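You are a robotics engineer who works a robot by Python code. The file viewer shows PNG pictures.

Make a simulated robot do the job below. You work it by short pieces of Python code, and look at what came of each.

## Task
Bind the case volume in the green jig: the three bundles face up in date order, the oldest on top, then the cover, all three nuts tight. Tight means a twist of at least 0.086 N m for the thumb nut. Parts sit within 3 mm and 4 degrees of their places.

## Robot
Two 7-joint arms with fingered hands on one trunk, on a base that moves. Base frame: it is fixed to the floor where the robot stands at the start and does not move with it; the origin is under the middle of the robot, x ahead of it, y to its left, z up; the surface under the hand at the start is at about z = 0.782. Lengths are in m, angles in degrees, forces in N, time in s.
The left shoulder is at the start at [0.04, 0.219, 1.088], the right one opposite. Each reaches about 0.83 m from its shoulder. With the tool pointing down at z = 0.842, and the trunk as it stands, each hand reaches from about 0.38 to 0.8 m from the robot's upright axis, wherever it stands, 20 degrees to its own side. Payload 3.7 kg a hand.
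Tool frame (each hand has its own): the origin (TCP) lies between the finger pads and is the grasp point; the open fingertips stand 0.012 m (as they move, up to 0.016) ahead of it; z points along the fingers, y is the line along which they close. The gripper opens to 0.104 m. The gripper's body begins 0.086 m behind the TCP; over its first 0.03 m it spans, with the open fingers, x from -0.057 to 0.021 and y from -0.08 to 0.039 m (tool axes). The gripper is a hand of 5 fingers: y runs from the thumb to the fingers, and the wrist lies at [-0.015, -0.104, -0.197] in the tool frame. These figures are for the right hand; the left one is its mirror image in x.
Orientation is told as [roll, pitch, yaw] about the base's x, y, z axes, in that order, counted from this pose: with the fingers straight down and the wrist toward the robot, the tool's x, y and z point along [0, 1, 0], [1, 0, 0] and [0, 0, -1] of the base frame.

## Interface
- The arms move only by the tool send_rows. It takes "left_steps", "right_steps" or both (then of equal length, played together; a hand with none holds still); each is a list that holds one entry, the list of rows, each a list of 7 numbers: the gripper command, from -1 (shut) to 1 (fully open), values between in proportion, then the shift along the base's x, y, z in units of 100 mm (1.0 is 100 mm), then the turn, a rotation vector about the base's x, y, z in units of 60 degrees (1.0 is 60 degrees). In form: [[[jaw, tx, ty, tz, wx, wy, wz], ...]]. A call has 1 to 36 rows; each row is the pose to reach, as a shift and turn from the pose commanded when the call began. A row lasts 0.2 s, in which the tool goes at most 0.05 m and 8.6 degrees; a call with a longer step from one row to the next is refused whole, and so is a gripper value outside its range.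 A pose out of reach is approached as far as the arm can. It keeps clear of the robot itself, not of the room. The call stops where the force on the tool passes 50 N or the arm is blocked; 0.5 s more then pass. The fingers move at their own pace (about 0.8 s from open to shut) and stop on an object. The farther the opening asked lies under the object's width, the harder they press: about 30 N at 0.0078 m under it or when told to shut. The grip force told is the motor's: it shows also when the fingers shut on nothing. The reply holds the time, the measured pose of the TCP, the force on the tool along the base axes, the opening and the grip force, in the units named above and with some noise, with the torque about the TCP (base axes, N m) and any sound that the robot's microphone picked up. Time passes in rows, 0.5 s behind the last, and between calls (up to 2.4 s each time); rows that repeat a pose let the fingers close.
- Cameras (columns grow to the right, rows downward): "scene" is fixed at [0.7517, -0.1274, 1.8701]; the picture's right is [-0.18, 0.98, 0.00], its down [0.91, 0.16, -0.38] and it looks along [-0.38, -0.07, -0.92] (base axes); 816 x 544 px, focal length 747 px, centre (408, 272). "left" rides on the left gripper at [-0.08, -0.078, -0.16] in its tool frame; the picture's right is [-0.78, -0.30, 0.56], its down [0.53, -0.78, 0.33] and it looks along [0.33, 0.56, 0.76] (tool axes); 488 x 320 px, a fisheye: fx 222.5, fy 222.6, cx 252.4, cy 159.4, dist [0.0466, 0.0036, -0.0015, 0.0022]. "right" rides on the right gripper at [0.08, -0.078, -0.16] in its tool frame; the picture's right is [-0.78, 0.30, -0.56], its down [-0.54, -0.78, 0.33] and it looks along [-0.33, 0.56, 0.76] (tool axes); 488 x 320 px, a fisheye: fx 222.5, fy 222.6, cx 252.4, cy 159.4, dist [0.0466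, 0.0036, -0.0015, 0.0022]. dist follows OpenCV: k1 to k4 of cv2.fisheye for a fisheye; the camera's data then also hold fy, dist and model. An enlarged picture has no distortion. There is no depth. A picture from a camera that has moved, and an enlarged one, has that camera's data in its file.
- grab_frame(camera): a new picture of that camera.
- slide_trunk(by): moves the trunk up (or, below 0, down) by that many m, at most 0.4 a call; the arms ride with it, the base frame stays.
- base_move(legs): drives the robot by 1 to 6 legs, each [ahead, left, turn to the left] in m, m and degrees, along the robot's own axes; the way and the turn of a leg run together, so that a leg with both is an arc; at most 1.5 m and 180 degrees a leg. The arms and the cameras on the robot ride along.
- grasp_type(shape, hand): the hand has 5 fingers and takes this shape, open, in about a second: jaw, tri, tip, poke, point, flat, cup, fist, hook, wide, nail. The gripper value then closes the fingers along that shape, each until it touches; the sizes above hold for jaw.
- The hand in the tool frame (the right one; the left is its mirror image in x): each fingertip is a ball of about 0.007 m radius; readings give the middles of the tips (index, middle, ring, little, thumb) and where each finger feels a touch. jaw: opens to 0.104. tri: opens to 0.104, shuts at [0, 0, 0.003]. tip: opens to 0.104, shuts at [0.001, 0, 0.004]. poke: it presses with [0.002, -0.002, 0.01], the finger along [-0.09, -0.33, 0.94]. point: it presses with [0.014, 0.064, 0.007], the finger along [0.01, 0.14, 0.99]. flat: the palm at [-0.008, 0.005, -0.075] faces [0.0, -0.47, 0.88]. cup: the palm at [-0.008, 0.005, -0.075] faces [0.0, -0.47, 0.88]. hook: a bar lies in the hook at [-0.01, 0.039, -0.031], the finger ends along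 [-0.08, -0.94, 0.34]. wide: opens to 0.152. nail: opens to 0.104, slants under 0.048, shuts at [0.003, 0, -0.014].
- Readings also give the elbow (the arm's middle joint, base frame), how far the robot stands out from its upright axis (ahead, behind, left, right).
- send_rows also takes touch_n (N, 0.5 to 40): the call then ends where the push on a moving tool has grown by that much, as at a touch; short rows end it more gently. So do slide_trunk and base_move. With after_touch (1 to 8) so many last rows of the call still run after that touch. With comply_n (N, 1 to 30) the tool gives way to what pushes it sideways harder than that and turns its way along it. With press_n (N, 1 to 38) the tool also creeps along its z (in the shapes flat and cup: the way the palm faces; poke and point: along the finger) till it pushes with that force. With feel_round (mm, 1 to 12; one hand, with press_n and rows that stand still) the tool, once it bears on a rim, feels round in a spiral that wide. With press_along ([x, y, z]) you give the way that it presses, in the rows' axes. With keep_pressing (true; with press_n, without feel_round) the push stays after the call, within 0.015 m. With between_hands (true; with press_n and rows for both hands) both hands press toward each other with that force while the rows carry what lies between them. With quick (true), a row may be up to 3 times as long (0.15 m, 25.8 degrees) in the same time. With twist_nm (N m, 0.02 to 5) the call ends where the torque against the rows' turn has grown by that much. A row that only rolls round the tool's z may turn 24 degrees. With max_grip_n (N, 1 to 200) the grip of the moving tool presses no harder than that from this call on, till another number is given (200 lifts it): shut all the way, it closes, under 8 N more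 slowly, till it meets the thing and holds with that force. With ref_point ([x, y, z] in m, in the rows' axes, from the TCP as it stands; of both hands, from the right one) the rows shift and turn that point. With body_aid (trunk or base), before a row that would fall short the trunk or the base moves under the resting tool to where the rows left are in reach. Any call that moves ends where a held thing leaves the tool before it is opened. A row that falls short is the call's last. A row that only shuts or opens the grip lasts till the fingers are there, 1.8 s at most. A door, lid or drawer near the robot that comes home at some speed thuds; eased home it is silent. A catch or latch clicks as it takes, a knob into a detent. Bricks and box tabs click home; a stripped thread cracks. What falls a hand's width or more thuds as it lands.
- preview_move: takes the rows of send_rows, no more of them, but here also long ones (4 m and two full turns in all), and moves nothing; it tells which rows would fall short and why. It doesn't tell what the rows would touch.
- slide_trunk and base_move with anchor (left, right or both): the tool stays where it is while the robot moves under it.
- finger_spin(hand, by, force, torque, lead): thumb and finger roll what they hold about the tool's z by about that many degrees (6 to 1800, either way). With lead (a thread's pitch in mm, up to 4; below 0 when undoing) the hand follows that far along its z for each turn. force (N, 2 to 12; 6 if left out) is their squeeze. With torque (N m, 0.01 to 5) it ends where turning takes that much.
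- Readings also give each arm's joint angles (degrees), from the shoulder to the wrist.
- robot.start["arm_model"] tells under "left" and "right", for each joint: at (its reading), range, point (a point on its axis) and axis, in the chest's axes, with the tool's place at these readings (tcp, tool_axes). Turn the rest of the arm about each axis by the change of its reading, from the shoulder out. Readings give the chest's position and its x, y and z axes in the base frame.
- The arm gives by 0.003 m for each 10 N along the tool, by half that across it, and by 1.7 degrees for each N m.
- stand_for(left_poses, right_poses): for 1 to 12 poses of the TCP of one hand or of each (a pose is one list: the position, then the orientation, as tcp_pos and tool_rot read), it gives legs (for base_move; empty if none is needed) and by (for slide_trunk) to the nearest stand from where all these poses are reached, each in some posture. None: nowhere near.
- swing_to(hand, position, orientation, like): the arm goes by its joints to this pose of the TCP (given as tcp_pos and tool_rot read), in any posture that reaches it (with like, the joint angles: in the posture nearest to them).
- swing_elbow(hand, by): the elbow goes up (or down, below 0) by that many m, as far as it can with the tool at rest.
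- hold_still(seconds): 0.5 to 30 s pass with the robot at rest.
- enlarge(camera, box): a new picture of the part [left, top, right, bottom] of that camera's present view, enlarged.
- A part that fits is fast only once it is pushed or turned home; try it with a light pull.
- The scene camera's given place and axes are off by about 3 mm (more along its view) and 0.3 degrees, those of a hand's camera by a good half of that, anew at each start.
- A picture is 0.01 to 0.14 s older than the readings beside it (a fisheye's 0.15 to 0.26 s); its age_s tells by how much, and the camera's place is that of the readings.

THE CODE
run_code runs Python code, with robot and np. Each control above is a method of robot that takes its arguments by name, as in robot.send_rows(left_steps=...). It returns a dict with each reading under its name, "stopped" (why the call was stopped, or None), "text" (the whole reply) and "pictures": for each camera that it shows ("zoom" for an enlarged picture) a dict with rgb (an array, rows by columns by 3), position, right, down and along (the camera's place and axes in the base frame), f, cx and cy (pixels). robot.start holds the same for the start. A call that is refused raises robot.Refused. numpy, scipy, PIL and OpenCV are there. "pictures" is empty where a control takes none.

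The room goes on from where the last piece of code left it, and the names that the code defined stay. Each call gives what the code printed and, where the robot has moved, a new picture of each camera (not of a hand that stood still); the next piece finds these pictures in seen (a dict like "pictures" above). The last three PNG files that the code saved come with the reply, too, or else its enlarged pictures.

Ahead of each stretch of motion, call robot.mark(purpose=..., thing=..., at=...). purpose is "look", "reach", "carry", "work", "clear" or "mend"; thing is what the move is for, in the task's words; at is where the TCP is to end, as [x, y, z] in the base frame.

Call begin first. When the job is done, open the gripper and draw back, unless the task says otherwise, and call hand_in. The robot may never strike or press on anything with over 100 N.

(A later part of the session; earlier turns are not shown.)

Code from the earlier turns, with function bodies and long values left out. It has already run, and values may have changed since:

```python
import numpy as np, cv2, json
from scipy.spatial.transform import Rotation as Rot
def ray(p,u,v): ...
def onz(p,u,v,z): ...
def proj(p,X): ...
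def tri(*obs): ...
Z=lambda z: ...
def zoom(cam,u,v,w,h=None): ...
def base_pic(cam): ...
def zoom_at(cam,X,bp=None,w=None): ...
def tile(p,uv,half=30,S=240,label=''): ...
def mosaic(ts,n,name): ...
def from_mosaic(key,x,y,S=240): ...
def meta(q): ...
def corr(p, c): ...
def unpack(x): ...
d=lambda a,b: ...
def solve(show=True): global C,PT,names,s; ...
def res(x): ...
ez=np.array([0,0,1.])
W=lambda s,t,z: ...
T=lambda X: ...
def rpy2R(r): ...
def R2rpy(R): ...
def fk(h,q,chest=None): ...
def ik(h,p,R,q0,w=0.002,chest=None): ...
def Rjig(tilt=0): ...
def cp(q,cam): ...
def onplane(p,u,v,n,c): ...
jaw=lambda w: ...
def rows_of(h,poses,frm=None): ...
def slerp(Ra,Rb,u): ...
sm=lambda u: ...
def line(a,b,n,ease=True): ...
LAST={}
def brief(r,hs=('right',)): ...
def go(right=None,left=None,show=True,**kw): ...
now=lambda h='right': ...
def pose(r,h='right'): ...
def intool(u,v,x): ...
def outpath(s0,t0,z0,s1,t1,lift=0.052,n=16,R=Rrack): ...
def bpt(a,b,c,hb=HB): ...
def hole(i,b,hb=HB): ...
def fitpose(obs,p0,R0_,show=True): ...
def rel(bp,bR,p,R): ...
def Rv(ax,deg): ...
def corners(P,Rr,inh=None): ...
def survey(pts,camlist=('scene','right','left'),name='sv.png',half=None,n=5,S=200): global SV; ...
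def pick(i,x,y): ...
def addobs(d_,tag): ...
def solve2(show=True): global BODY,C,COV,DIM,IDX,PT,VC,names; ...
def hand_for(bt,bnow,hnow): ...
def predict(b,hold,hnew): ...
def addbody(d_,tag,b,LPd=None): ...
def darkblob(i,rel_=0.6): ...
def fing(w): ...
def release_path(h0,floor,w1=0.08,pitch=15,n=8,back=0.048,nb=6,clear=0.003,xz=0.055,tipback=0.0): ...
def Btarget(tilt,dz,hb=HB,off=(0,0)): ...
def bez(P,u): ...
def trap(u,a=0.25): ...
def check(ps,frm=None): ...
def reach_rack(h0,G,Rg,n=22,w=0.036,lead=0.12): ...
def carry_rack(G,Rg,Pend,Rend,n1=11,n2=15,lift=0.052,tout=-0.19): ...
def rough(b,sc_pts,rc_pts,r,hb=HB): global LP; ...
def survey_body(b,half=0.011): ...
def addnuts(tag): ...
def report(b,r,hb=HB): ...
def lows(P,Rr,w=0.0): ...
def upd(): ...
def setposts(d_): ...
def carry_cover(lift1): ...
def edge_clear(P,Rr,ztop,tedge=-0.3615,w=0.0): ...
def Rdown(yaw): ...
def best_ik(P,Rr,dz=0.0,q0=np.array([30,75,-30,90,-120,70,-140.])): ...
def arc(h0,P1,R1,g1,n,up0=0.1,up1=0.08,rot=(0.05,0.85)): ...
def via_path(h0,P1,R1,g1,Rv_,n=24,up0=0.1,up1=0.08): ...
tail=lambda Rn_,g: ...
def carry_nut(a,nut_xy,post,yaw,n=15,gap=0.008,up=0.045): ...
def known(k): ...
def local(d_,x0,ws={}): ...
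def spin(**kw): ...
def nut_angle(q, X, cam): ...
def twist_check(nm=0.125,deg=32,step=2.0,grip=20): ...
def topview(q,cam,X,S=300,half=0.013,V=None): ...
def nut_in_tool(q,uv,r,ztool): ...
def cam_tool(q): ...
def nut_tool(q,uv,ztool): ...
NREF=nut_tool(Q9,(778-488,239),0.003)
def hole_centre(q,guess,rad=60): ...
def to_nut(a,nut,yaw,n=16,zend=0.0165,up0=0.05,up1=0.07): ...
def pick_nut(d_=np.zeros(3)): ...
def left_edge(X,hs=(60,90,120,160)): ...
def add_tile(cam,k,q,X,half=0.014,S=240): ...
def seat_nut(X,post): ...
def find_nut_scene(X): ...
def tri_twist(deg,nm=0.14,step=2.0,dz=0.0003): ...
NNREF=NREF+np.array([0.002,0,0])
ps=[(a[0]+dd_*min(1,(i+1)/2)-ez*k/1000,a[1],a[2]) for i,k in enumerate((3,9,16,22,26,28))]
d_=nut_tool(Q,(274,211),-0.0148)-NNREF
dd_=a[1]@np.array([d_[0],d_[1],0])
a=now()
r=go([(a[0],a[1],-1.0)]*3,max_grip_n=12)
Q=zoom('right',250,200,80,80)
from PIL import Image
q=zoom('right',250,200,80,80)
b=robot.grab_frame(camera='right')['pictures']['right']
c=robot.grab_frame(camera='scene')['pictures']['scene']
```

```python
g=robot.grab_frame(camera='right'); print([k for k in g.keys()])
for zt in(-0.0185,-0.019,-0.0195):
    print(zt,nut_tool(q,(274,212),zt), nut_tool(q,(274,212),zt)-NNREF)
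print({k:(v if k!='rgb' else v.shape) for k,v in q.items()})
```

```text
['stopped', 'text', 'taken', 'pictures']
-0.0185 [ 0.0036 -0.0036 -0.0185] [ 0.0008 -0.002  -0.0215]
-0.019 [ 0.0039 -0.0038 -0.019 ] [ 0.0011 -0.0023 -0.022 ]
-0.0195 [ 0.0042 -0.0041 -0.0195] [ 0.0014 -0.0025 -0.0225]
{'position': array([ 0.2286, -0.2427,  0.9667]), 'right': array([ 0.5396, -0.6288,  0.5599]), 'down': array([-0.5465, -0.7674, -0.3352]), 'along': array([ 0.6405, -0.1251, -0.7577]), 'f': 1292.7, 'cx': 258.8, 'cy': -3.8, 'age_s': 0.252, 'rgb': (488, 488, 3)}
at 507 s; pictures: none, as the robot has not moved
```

```python
def mtorque(n=4,ax=None):
    Fs=[];Ms=[];Ps=[]
    for i in range(n):
        r=robot.hold_still(seconds=0.5); Fs.append(r['right_force']); Ms.append(r['right_torque']); Ps.append(r['right_tcp_pos'])
    F=np.mean(Fs,0);M=np.mean(Ms,0);P=np.mean(Ps,0)
    R=rpy2R(r['right_tool_rot'])
    d=R@np.array(ax if ax is not None else [0,0,0])
    Mn=M-np.cross(d,F)
    print('F',np.round(T(F),2),'Mz',np.round(np.array(Ms)[:,2],2),'Mz about nut',round(Mn[2],3),'tcp',T(P),'rot',r['right_tool_rot'])
    LAST['r']=r
    return r
AX=np.array([0.0039,-0.0038,-0.019])
def nutpic():
    q=zoom('right',250,200,80,80); return q
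q0=nutpic()
a=now()
Xn=a[0]+a[1]@AX
robot.mark(purpose='work',thing='near thumb nut',at=[float(v) for v in a[0]])
ps=[]
for i in range(11):
    Rr=Rv(ez,-2.0*i)
    ps.append((Xn+Rr@(a[0]-Xn)+ez*0.0005,Rr@a[1],-1.0))
print(robot.preview_move(right_steps=[rows_of('right',ps)])['text'])
r=go(ps,twist_nm=0.12); print(r['right_fingertips'])
r=mtorque(4,AX); print(r['right_fingertips'])
q1=nutpic()
Image.fromarray(np.hstack([q0['rgb'],q1['rgb']])).save('a.png')
```

```text
every row is in reach
right fingertips at the last pose, as now bent (base frame): [[0.338, -0.288, 0.821], [0.327, -0.302, 0.856], [0.323, -0.318, 0.864], [0.322, -0.329, 0.871], [0.316, -0.29, 0.822]]
t 510.2 stopped: stopped in row 11 (right hand): the torque grew by the amount asked; the commanded pose is now the measured one
right tcp(s,t,z) [ 0.3897 -0.1901  0.8067] rot [0.6, 0.0, 0.9] F(s,t,z) [-0.7  9.5 -0.3] M [-0.071  0.033  0.02 ] open 0.0 grip 11.9
   q [-16.1, 68.0, -20.6, 135.4, -163.5, 58.8, -120.0] elbow [0.0229, -0.5111, 1.0639]
   > right_touch: [[0.0021, 0.0012, -0.0087], -, -, -, -]
   > right joints allow a turn about the tool's z of: [0.0, -40.0]
   > stopped in row 11 (right hand): the torque grew by the amount asked; the commanded pose is now the measured one
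[[0.0045, 0.0026, -0.0132], [-0.01, -0.002, -0.0587], [-0.0247, -0.0041, -0.0658], [-0.0373, -0.0061, -0.0701], [0.0037, -0.0075, -0.0161]]
F [0.11 8.1  1.12] Mz [0.05 0.05 0.03 0.04] Mz about nut 0.081 tcp [ 0.3895 -0.1902  0.8069] rot [0.5, 0.0, 0.8]
[[0.0045, 0.0026, -0.0132], [-0.01, -0.002, -0.0587], [-0.0247, -0.0041, -0.0658], [-0.0373, -0.0061, -0.0701], [0.0037, -0.0075, -0.0161]]
at 512 s; pictures: scene, right, a.png
```

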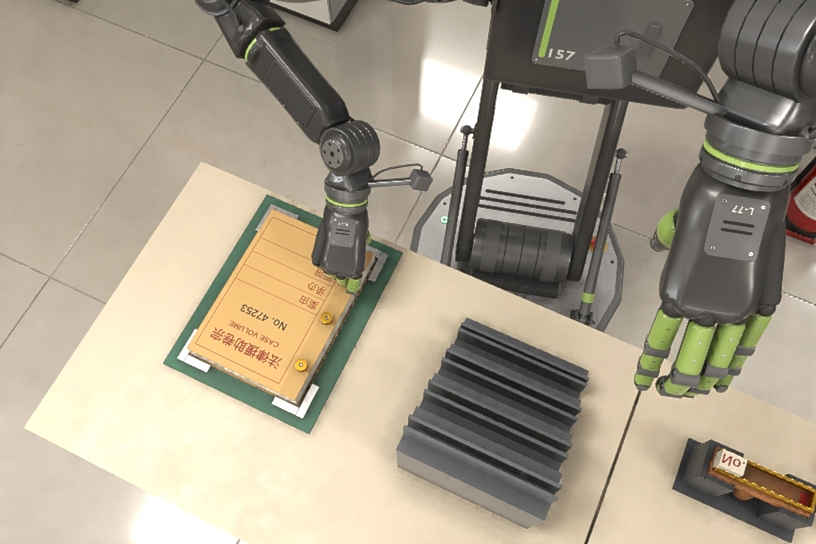

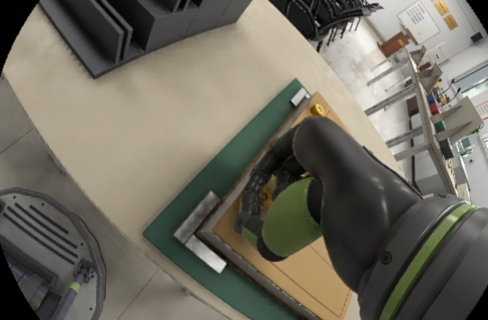

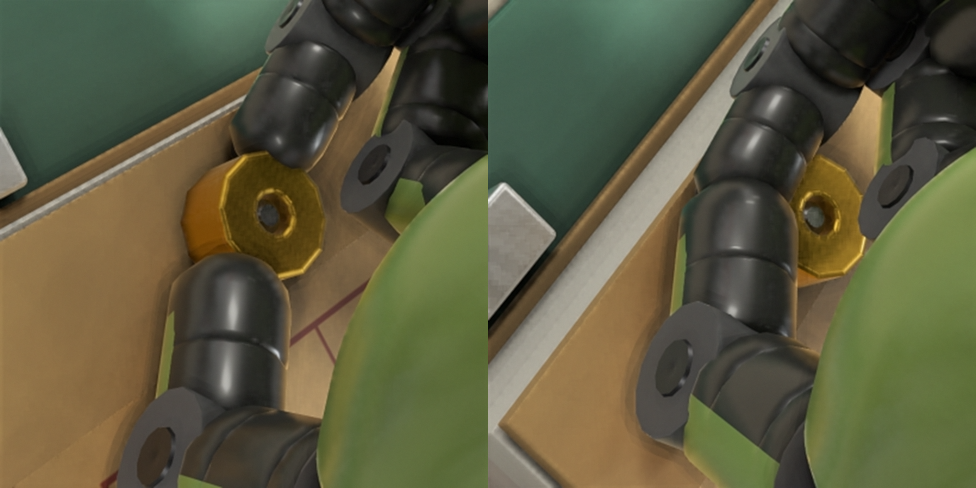

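```python
def tv(q,uv,S=400,half=0.012):
    qc=cp(q,'right'); X=onz(qc,*uv,0.825)
    return topview(q,'right',X,S=S,half=half),X
A,XA=tv(q0,(274,212)); B,XB=tv(q1,(326,214))
print(T(XA),T(XB), nut_tool(q1,(326,214),-0.018))
Image.fromarray(np.hstack([A,B])).resize((1400,700),Image.BICUBIC).save('a.png')
for j in robot.start['arm_model']['right']['joints'] if 'joints' in robot.start['arm_model']['right'] else []: print(j)
print(robot.start['arm_model']['right'].keys() if isinstance(robot.start['arm_model']['right'],dict) else robot.start['arm_model']['right'])
```

```text
[ 0.3891 -0.1967  0.825 ] [ 0.3937 -0.1964  0.825 ] [-0.0045  0.0007 -0.018 ]
dict_keys(['at', 'range', 'point', 'axis', 'slides', 'tcp', 'tool_axes'])
at 512 s; pictures: a.png
```

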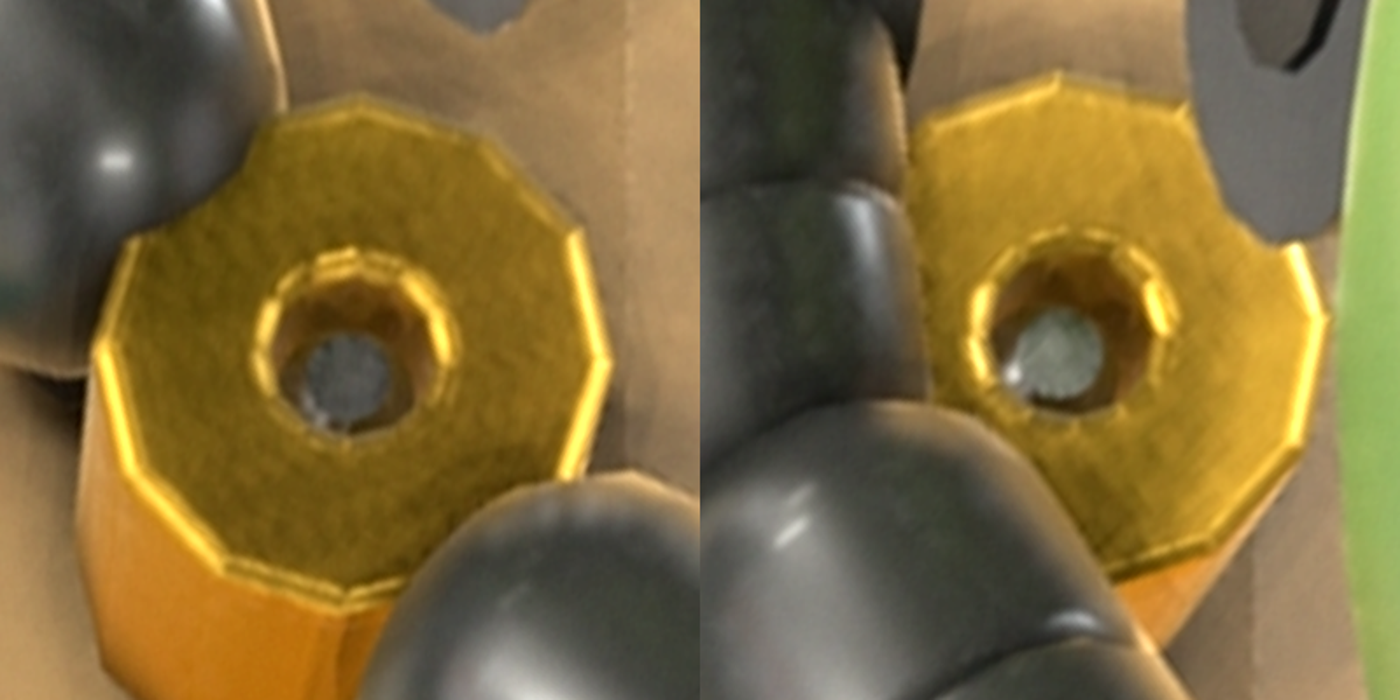

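```python
a=now()
robot.mark(purpose='mend',thing='near thumb nut',at=[float(v) for v in W(0.394,-0.197,0.808)])
r=go([(a[0]+ez*0.001,a[1],jaw(0.032))]*2,max_grip_n=200); print(r['right_fingertips'])
q2=zoom('right',250,200,80,80); Image.fromarray(q2['rgb']).save('a.png')
print(robot.start['arm_model']['right']['range'])
```

```text
t 513.8 stopped: None
right tcp(s,t,z) [ 0.3896 -0.194   0.8086] rot [0.4, 0.0, 0.6] F(s,t,z) [-0.3  0.3 -1. ] M [-0.019 -0.005 -0.05 ] open 0.0337 grip 0.1
   q [-16.0, 68.4, -20.3, 135.5, -163.1, 59.2, -119.9] elbow [0.0259, -0.5126, 1.0634]
   > right joints allow a turn about the tool's z of: [0.0, -40.0]
[[0.0027, 0.0247, -0.0135], [-0.0087, -0.0043, -0.0479], [-0.0244, -0.0075, -0.0545], [-0.0378, -0.008, -0.0623], [0.0024, -0.0248, -0.0146]]
[[-66.0, 170.0], [-23.0, 147.0], [-147.0, 147.0], [2.0, 144.0], [-164.0, 164.0], [-115.0, 115.0], [-172.0, 172.0]]
at 514 s; pictures: scene, right, a.png
```

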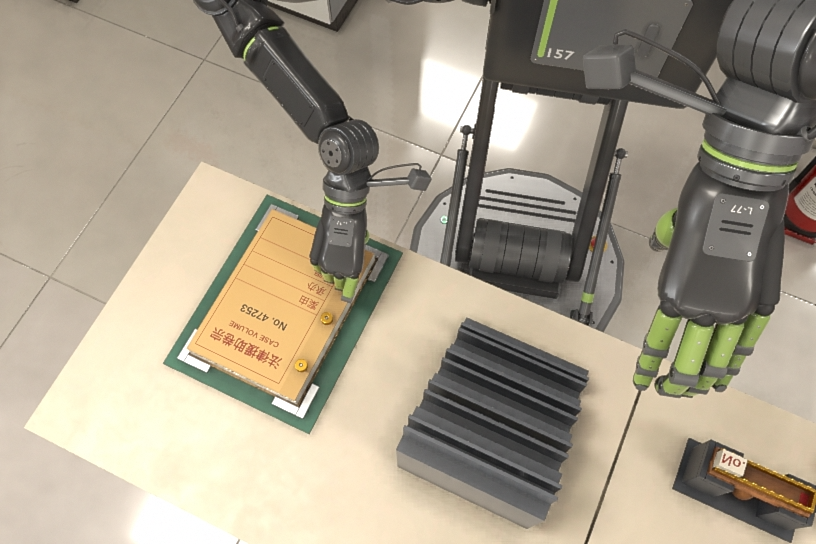

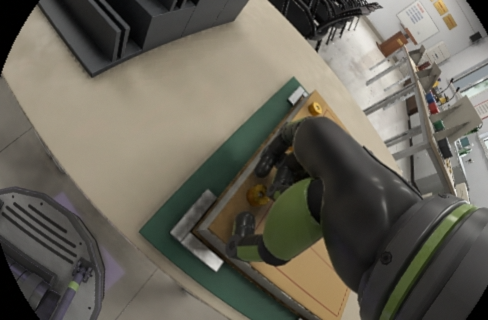

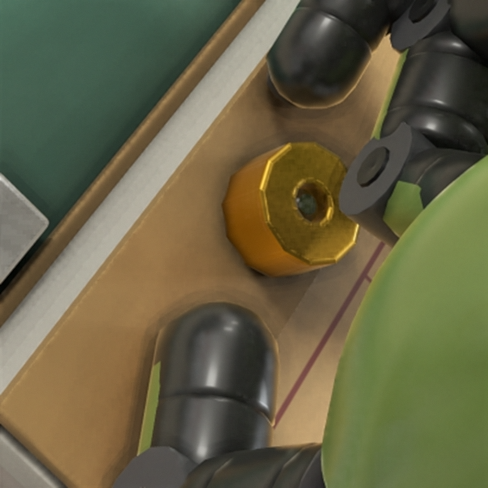

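```python
nt=nut_tool(q2,(313,201),-0.0168); print(nt)
a=now(); print(T(a[0]),np.degrees(Rot.from_matrix(a[1]@Rdown(0).T).as_rotvec()))
Pm,Rm=pose(LAST['r'])
Xn=a[0]+Rm@nt; print('nut',T(Xn))
TG=np.array([0.0040,-0.0028,0])
R1=Rdown(26); P1=Xn-R1@TG; P1[2]=a[0][2]-0.0005
ps=[]
for k in (0.2,0.45,0.7,0.9,1,1):
    Rk=Rot.from_rotvec(k*Rot.from_matrix(R1@a[1].T).as_rotvec()).as_matrix()@a[1]
    off=(1-min(1,k*1.5))*np.array([nt[0],nt[1],0])+min(1,k*1.5)*TG
    P=Xn-Rk@off; P[2]=a[0][2]-0.0005*k
    ps.append((P,Rk,jaw(0.032)))
print(robot.preview_move(right_steps=[rows_of('right',ps)])['text'])
robot.mark(purpose='reach',thing='near thumb nut',at=[float(v) for v in P1])
r=go(ps)
r=mtorque(3)
q2=zoom('right',250,200,80,80); Image.fromarray(q2['rgb']).save('a.png')
```

```text
[-0.0026  0.002  -0.0168]
[ 0.3897 -0.1901  0.8077] [0.6    0.0047 0.9   ]
nut [ 0.3923 -0.1921  0.8245]
every row is in reach
right fingertips at the last pose, as now bent (base frame): [[0.355, -0.28, 0.822], [0.334, -0.302, 0.855], [0.338, -0.318, 0.863], [0.343, -0.329, 0.87], [0.311, -0.301, 0.823]]
t 516.1 stopped: None
right tcp(s,t,z) [ 0.3978 -0.1981  0.808 ] rot [0.0, 0.0, 25.7] F(s,t,z) [-0.6 -0.4 -0.2] M [ 0.029  0.008 -0.02 ] open 0.0334 grip 0.0
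   q [-10.2, 80.8, -26.8, 128.3, -143.6, 34.9, -145.7] elbow [0.0466, -0.5327, 1.1242]
   > right joints allow a turn about the tool's z of: [30.0, -10.0]
F [-0.17 -0.25 -0.03] Mz [ 0.   -0.02  0.  ] Mz about nut -0.007 tcp [ 0.3973 -0.1978  0.8077] rot [0.1, 0.0, 25.7]
at 518 s; pictures: scene, right, a.png
```

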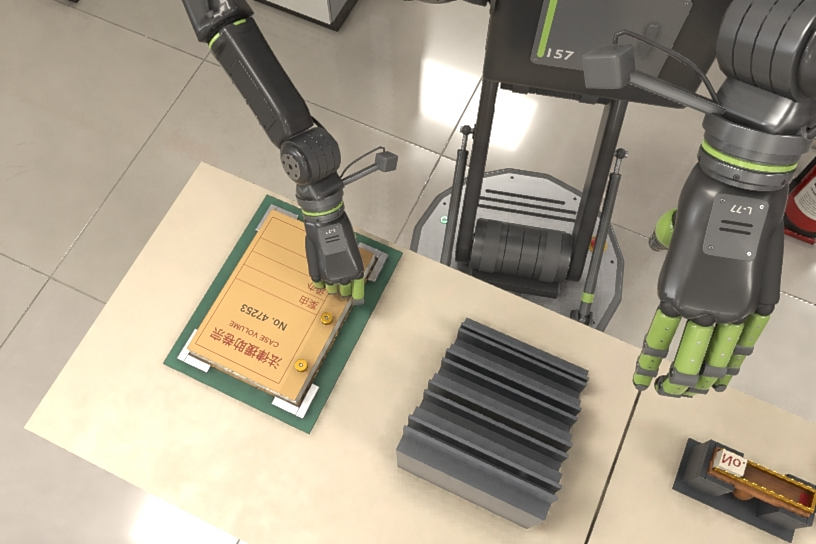

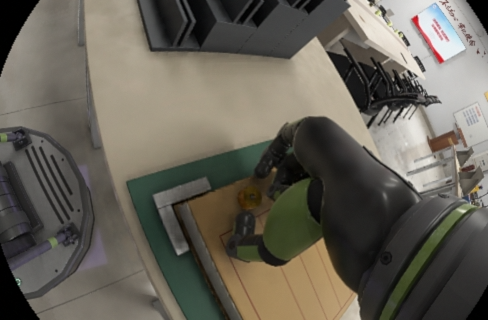

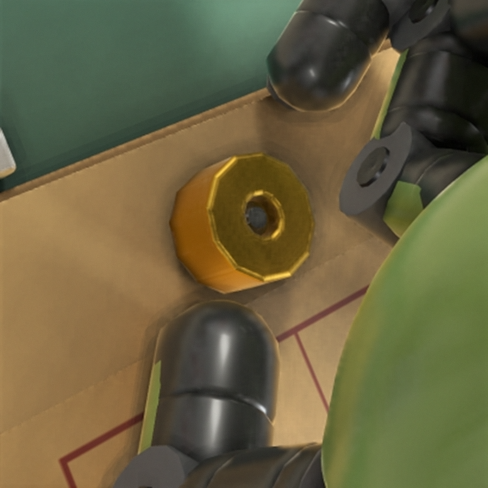

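```python
nt=nut_tool(q2,(264,215),-0.0172); print(nt)
a=now()
d=a[1]@np.array([nt[0]-0.0042,nt[1]+0.0028,0]); print(d)
P=a[0]+d-ez*0.0008
robot.mark(purpose='reach',thing='near thumb nut',at=[float(v) for v in P])
r=go([(a[0]+d,a[1],jaw(0.032)),(P,a[1],-1.0),(P,a[1],-1.0),(P,a[1],-1.0),(P,a[1],-1.0),(P,a[1],-1.0)],max_grip_n=12); print(r['right_fingertips'])
AX=np.array([0.0042,-0.0028,-0.018])
r=mtorque(3,AX); print(r['right_fingertips'],r['right_mean force'])
q0=nutpic(); Image.fromarray(q0['rgb']).save('a.png')
```

```text
[ 0.0042 -0.0041 -0.0172]
[-0.0012 -0.0005  0.    ]
t 520.2 stopped: None
right tcp(s,t,z) [ 0.3967 -0.1979  0.8075] rot [0.1, 0.0, 25.8] F(s,t,z) [-0.5 -2.1  2.3] M [0.026 0.017 0.04 ] open 0.0103 grip 11.8
   q [-10.6, 81.1, -26.8, 128.4, -143.8, 34.5, -145.5] elbow [0.0497, -0.531, 1.1275]
   > left_mean force: [-0.09, 0.01, -0.08]
   > right_mean force: [-1.53, -1.42, 2.28]
   > right_touch: [[0.0016, 0.0072, -0.007], -, -, -, [0.0043, -0.0105, -0.0087]]
   > right joints allow a turn about the tool's z of: [30.0, -10.0]
[[0.0025, 0.0122, -0.0133], [-0.0077, -0.0036, -0.0578], [-0.0249, -0.006, -0.0641], [-0.0373, -0.0064, -0.0697], [0.0024, -0.0156, -0.0148]]
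F [-1.47 -1.22  2.27] Mz [0.08 0.04 0.03] Mz about nut 0.042 tcp [ 0.3968 -0.1979  0.8075] rot [0.1, 0.0, 25.8]
[[0.0025, 0.0122, -0.0133], [-0.0094, -0.0017, -0.0595], [-0.0266, -0.0057, -0.0648], [-0.0368, -0.0043, -0.0708], [0.0024, -0.0156, -0.0148]] [-1.58, -0.86, 2.62]
at 522 s; pictures: scene, right, a.png
```

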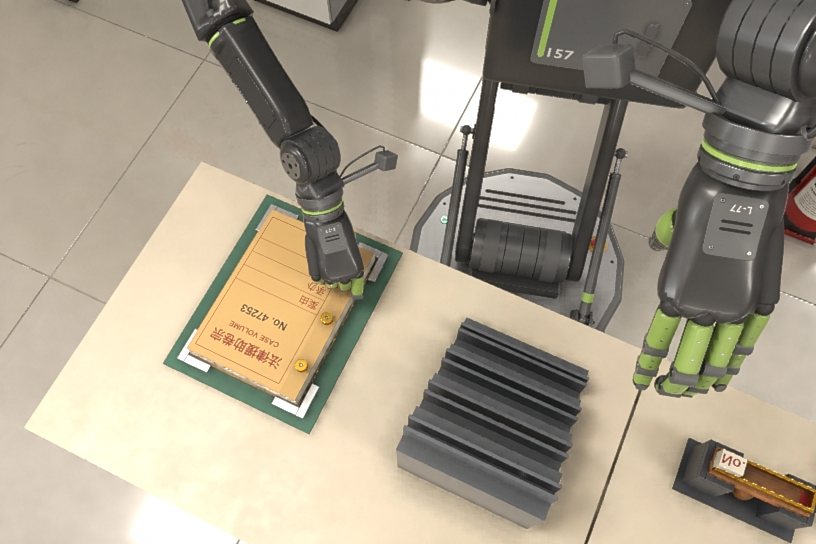

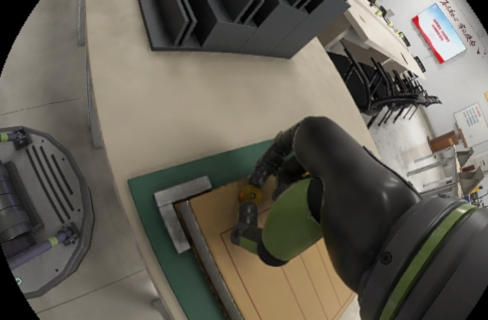

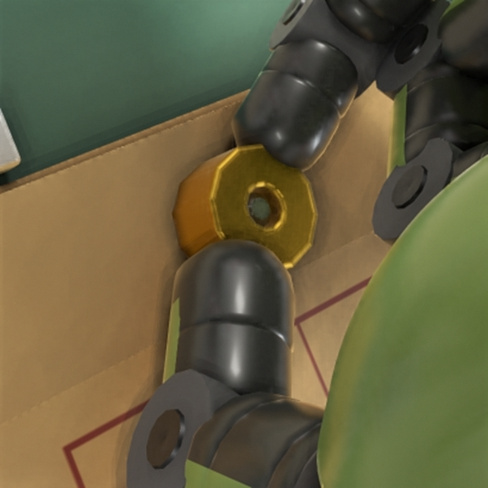

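```python
AX=nut_tool(q0,(266,207),-0.0175); print(AX)
def rd(r,AX):
    R=rpy2R(r['right_tool_rot']); F=np.array(r['right_force']); M=np.array(r['right_torque'])
    return (M-np.cross(R@AX,F))[2], R.T@F
def steptwist(AX,n=6,step=3.0,goal=0.115,fmax=5.0,base=-0.008):
    out=[]
    for i in range(n):
        a=now(); Xn=a[0]+a[1]@AX; Rr=Rv(ez,-step)
        p=(Xn+Rr@(a[0]-Xn),Rr@a[1],-1.0)
        r=go([p],show=False)
        m1,f1=rd(r,AX); r2=robot.hold_still(seconds=0.5); m2,f2=rd(r2,AX); LAST['r']=r2
        tips=r2['right_fingertips']
        print(i,'yaw',r2['right_tool_rot'][2],'M',round(m1-base,3),round(m2-base,3),'Ftool',np.round(f1,1),np.round(f2,1),'tcp',T(r2['right_tcp_pos']),tips[0],tips[4],r2.get('right_touch'),r['stopped'])
        if (m1+m2)/2-base>goal or abs(f1[0]+f2[0])/2>fmax or r['stopped']: break
robot.mark(purpose='work',thing='near thumb nut',at=[float(v) for v in now()[0]])
steptwist(AX,n=4)
q1=nutpic()
Image.fromarray(np.hstack([q0['rgb'],q1['rgb']])).save('a.png')
```

```text
[ 0.0045 -0.003  -0.0175]
0 yaw 22.8 M 0.078 0.09 Ftool [-1.3 -3.6 -3.4] [ 0.4 -4.2 -3.7] tcp [ 0.3965 -0.1977  0.8075] [0.0025, 0.0122, -0.0133] [0.0024, -0.0156, -0.0148] [[0.0013, 0.0084, -0.007], None, None, None, [0.0038, -0.0096, -0.0096]] None
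1 yaw 20.0 M 0.071 0.078 Ftool [-1.1 -0.7 -3. ] [-1.5 -1.2 -4. ] tcp [ 0.3963 -0.1973  0.8086] [0.0025, 0.0122, -0.0133] [0.0007, -0.0153, -0.0158] [[0.0023, 0.0081, -0.007], None, None, None, [0.0031, -0.0097, -0.009]] None
2 yaw 16.8 M 0.102 0.141 Ftool [ 1.   0.1 -3.3] [ 0.3  0.4 -2.9] tcp [ 0.3964 -0.1986  0.8083] [0.0025, 0.0122, -0.0133] [0.0007, -0.0153, -0.0158] [[0.0027, 0.0081, -0.0073], None, None, None, [0.004, -0.0103, -0.0081]] None
at 525 s; pictures: scene, right, a.png
```

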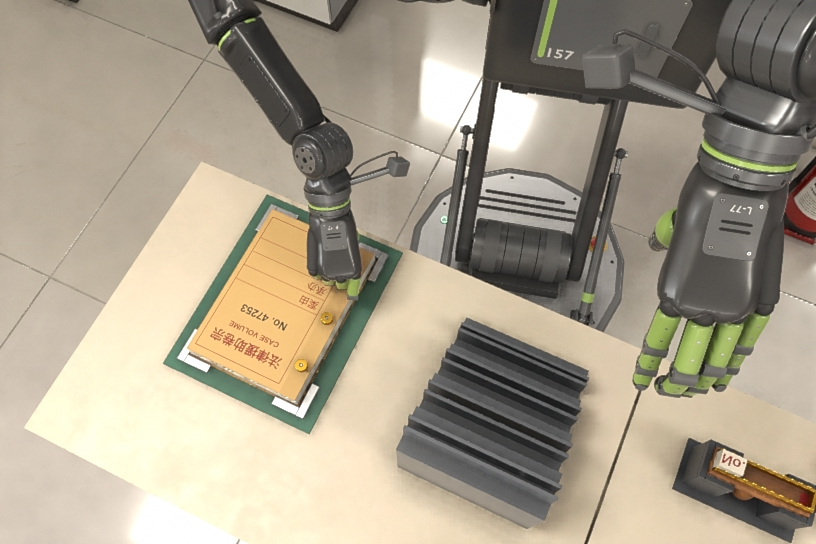

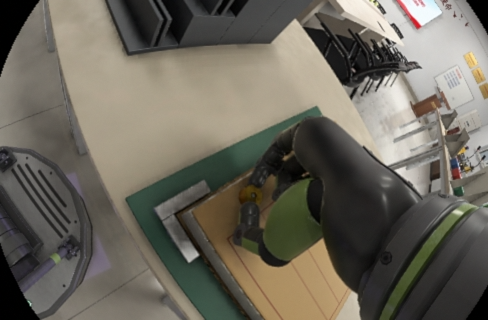

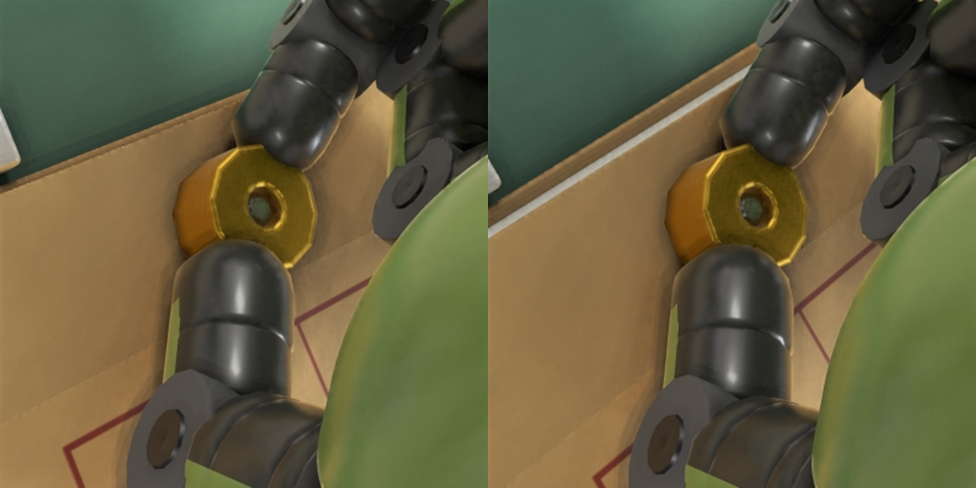

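```python
r=mtorque(6,AX); print(r['right_mean force'],r['right_touch'])
q1=nutpic()
A,XA=tv(q0,(266,207)); B,XB=tv(q1,(268,206))
Image.fromarray(np.hstack([A,B])).resize((1400,700),Image.BICUBIC).save('a.png')
```

```text
F [0.34 0.09 2.83] Mz [0.1  0.08 0.09 0.12 0.1  0.15] Mz about nut 0.108 tcp [ 0.3964 -0.1987  0.8082] rot [-0.4, -0.1, 16.8]
[0.32, -1.81, 3.1] [[0.0034, 0.0083, -0.0069], None, None, None, [0.0034, -0.0104, -0.0092]]
at 528 s; pictures: scene, a.png
```

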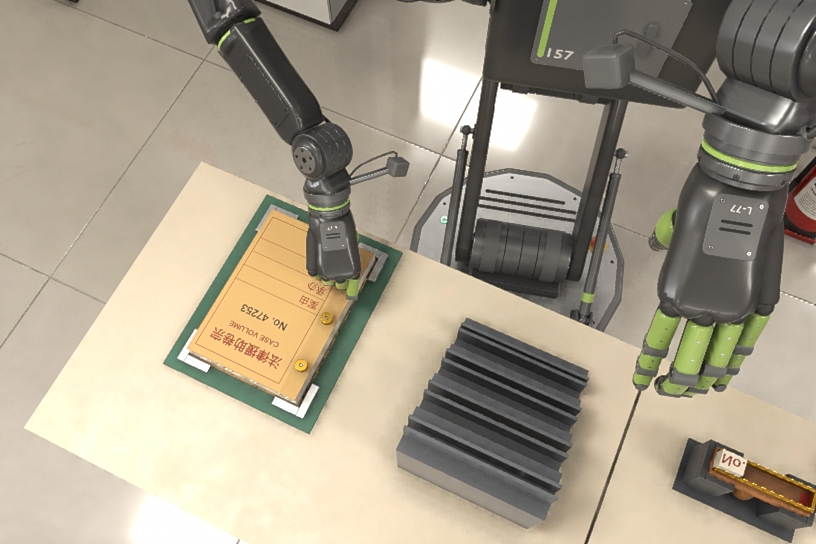

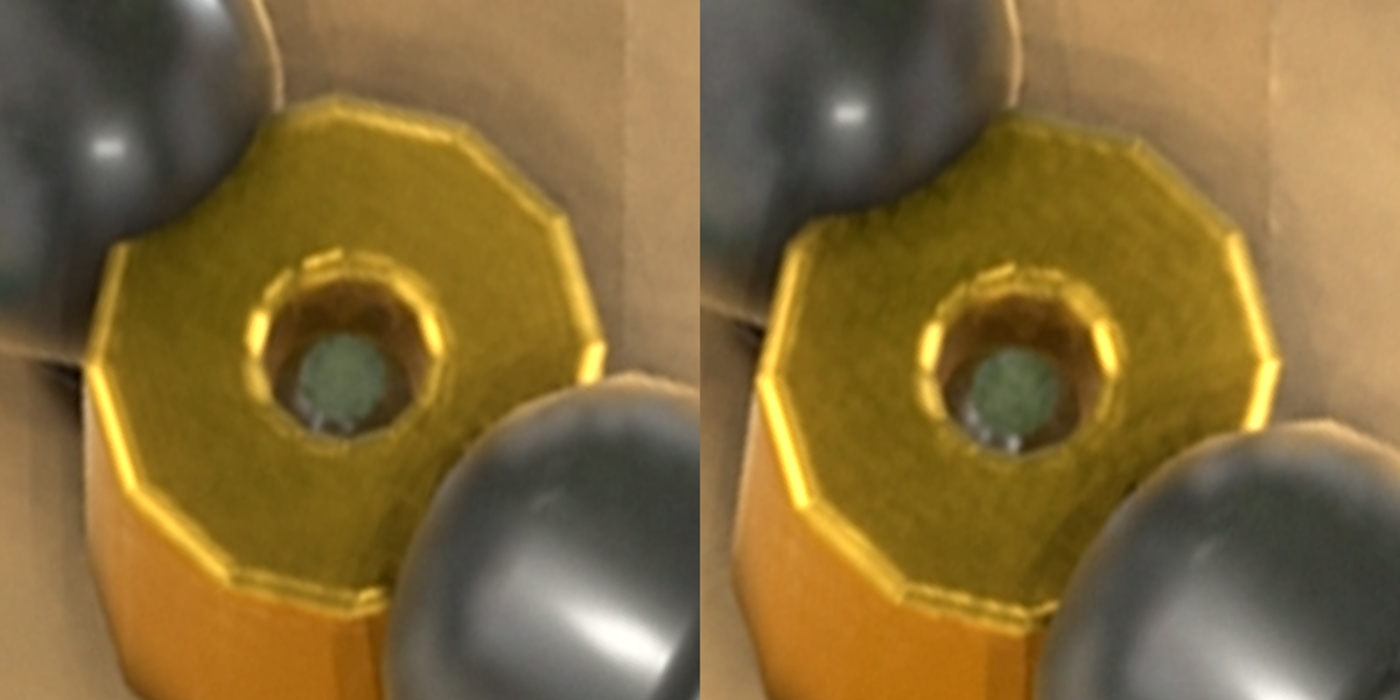

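```python
a=now()
r=go([(a[0]+ez*0.0005,a[1],-1.0)],show=False)
steptwist(AX,n=2,goal=0.135)
r=mtorque(4,AX); print(r['right_mean force'],r['right_touch'])
q1=nutpic()
B,XB=tv(q1,(268,206))
Image.fromarray(np.hstack([A,B])).resize((1400,700),Image.BICUBIC).save('a.png')
```

```text
0 yaw 13.9 M 0.094 0.101 Ftool [-2.7  1.  -1.5] [-1.8  1.7 -1.3] tcp [ 0.3964 -0.1999  0.8083] [0.0025, 0.0122, -0.0133] [0.0023, -0.015, -0.0147] [[0.0054, 0.0079, -0.0066], None, None, None, [0.0035, -0.0109, -0.0088]] None
1 yaw 11.0 M 0.105 0.105 Ftool [-2.3  0.8 -0.8] [-2.3  0.8 -0.9] tcp [ 0.3962 -0.1997  0.8083] [0.0025, 0.0122, -0.0133] [0.0023, -0.015, -0.0147] [[0.0053, 0.0084, -0.0068], None, None, None, [0.0034, -0.01, -0.0095]] None
F [ 1.55 -2.15  0.88] Mz [0.09 0.04 0.11 0.05] Mz about nut 0.067 tcp [ 0.3961 -0.1997  0.8083] rot [-0.1, 0.1, 11.0]
[1.12, -2.34, 0.59] [[0.0052, 0.0081, -0.0066], None, None, None, [0.0025, -0.0099, -0.0087]]
at 532 s; pictures: scene, right, a.png
```

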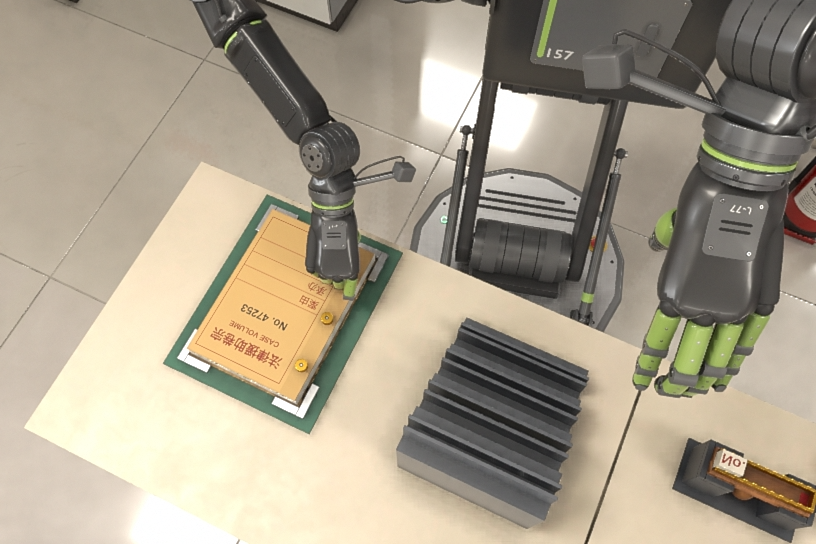

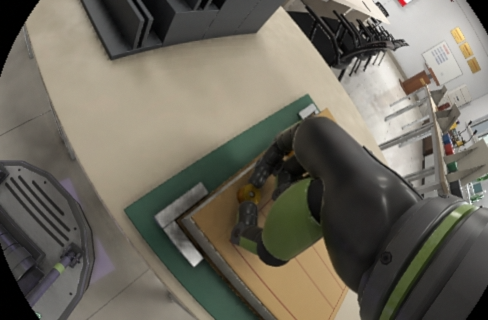

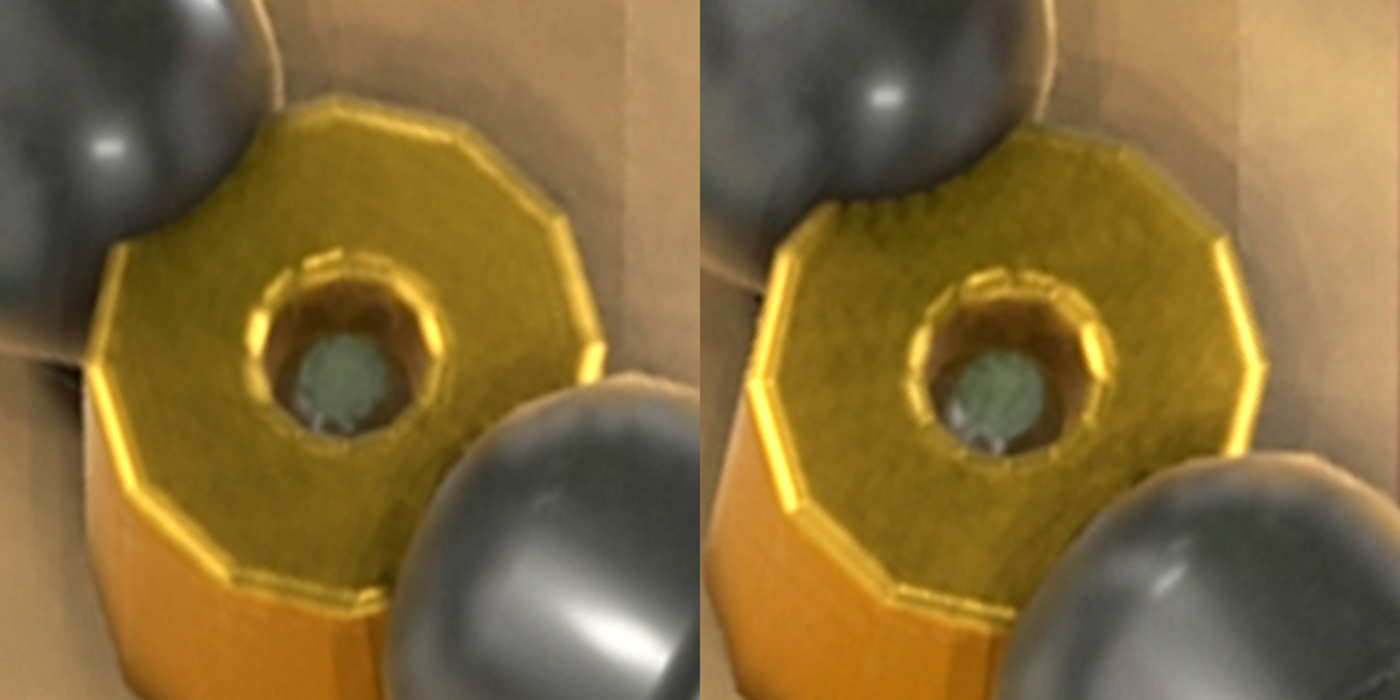

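```python
def steptwist(AX,n=6,step=3.0,goal=0.115,fmax=5.0,base=-0.008,grip=None,fx0=0.0,k=0.0002):
    fx=fx0
    for i in range(n):
        a=now(); Xn=a[0]+a[1]@AX; Rr=Rv(ez,-step)
        dx=float(np.clip(-fx*k,-0.0006,0.0006)) if abs(fx)>1.2 else 0
        p=(Xn+Rr@(a[0]-Xn)+a[1][:,0]*dx,Rr@a[1],-1.0)
        kw={'max_grip_n':grip} if (grip and i==0) else {}
        r=go([p],show=False,**kw)
        m1,f1=rd(r,AX); r2=robot.hold_still(seconds=0.5); m2,f2=rd(r2,AX); LAST['r']=r2
        tips=r2['right_fingertips']; fx=(f1[0]+f2[0])/2
        print(i,'yaw',r2['right_tool_rot'][2],'M',round(m1-base,3),round(m2-base,3),'Ftool',np.round(f1,1),np.round(f2,1),'grip',r2['right_gripper_force'],'tcp',T(r2['right_tcp_pos']),tips[0],tips[4],r2.get('right_touch'),r['stopped'])
        if (m1+m2)/2-base>goal or abs(fx)>fmax or r['stopped']: break
steptwist(AX,n=2,goal=0.13,grip=18,fx0=-2.3)
r=mtorque(4,AX); print(r['right_mean force'],r['right_touch'],r['right_joint angles'])
q1=nutpic()
B,XB=tv(q1,(268,206))
Image.fromarray(np.hstack([A,B])).resize((1400,700),Image.BICUBIC).save('a.png')
```

```text
0 yaw 7.9 M 0.082 0.077 Ftool [-2.6  0.5 -0.1] [-1.3  0.6 -1.2] grip 18.0 tcp [ 0.3954 -0.1992  0.8092] [0.0025, 0.0122, -0.0133] [0.0037, -0.0155, -0.0141] [[0.0063, 0.0071, -0.0062], None, None, None, [0.0024, -0.0101, -0.0073]] None
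1 yaw 4.7 M 0.059 0.08 Ftool [-1.4 -1.  -3.8] [-2.  -0.4 -2.9] grip 17.6 tcp [ 0.3953 -0.1999  0.8091] [0.0034, 0.0108, -0.013] [0.0019, -0.015, -0.0141] [[0.0067, 0.0068, -0.0061], None, None, None, [0.0038, -0.0101, -0.0085]] None
F [ 0.15 -1.93  3.4 ] Mz [0.04 0.05 0.03 0.05] Mz about nut 0.035 tcp [ 0.3953 -0.1999  0.8091] rot [-0.1, 0.0, 4.6]
[-0.39, -1.91, 3.39] [[0.0065, 0.007, -0.0059], None, None, None, [0.0029, -0.0099, -0.0072]] [-15.6, 72.2, -21.1, 133.8, -160.7, 53.8, -122.0]
at 537 s; pictures: scene, right, a.png
```

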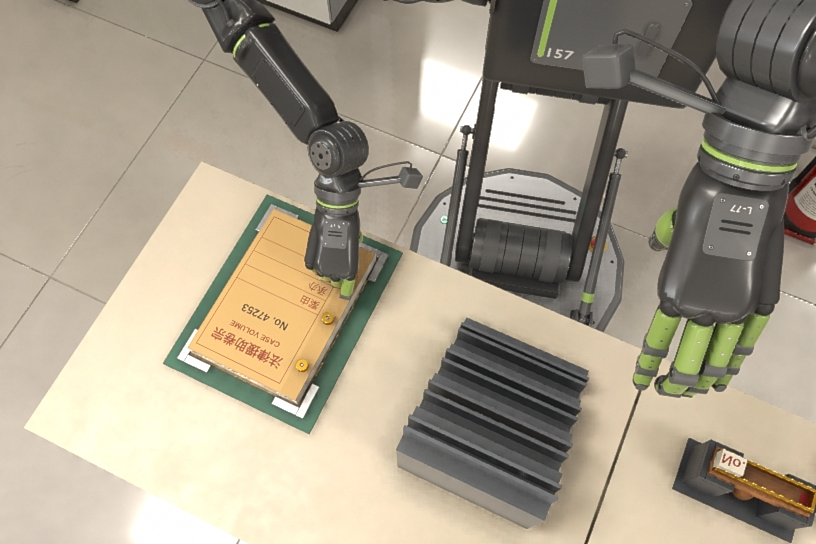

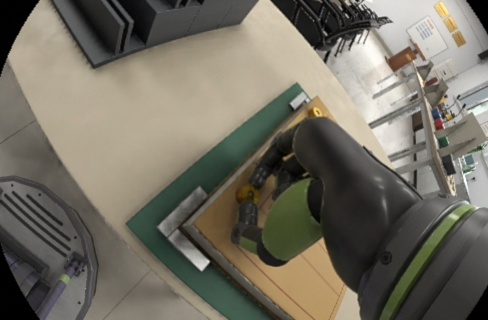

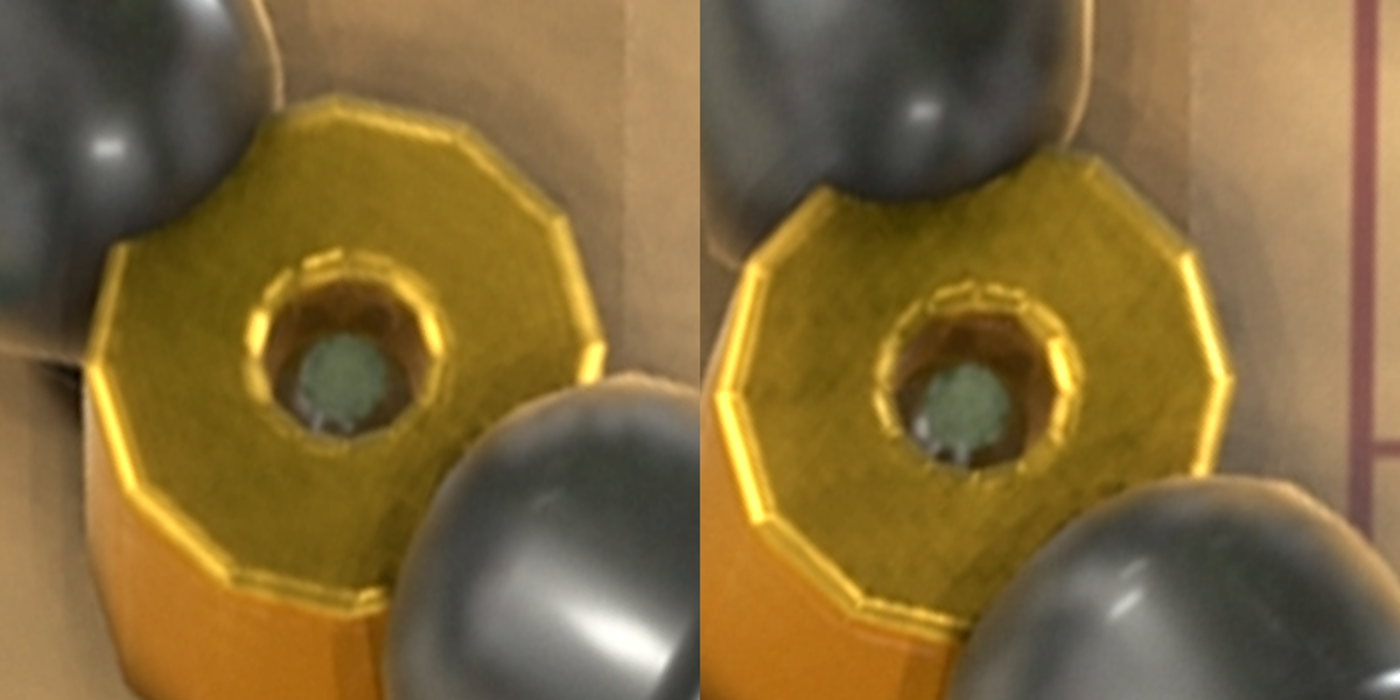

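```python
nt=nut_tool(q1,(261,209),-0.0159); print(nt)
a=now()
Xn=a[0]+a[1]@np.array([nt[0],nt[1],0])
TG=np.array([0.0038,-0.0022,0])
R1=Rdown(24); z1=a[0][2]+0.0012
robot.mark(purpose='work',thing='near thumb nut',at=[float(v) for v in Xn-R1@TG])
r=go([(a[0]+ez*0.0012,a[1],jaw(0.030))]*2,max_grip_n=200,show=False)
a=now(); ps=[]
for k in (0.25,0.6,0.9,1,1):
    Rk=Rot.from_rotvec(k*Rot.from_matrix(R1@a[1].T).as_rotvec()).as_matrix()@a[1]
    off=(1-k)*np.array([nt[0],nt[1],0])+k*TG
    P=Xn-Rk@off; P[2]=z1
    ps.append((P,Rk,jaw(0.030)))
r=go(ps)
r=mtorque(4)
q2=nutpic(); Image.fromarray(q2['rgb']).save('a.png')
```

```text
[ 0.0043 -0.0029 -0.0159]
t 538.8 stopped: None
right tcp(s,t,z) [ 0.3953 -0.1987  0.8093] rot [-0.2, -0.1, 23.6] F(s,t,z) [ 0.4  0.2 -0.3] M [-0.015  0.017 -0.03 ] open 0.03 grip 0.1
   q [-12.2, 81.0, -26.0, 129.6, -148.1, 35.9, -140.3] elbow [0.047, -0.532, 1.1247]
   > right joints allow a turn about the tool's z of: [20.0, -10.0]
F [ 0.2  -0.18 -0.05] Mz [-0.02 -0.01  0.02  0.  ] Mz about nut -0.002 tcp [ 0.3954 -0.1988  0.8094] rot [-0.2, -0.1, 23.6]
at 541 s; pictures: scene, right, a.png
```

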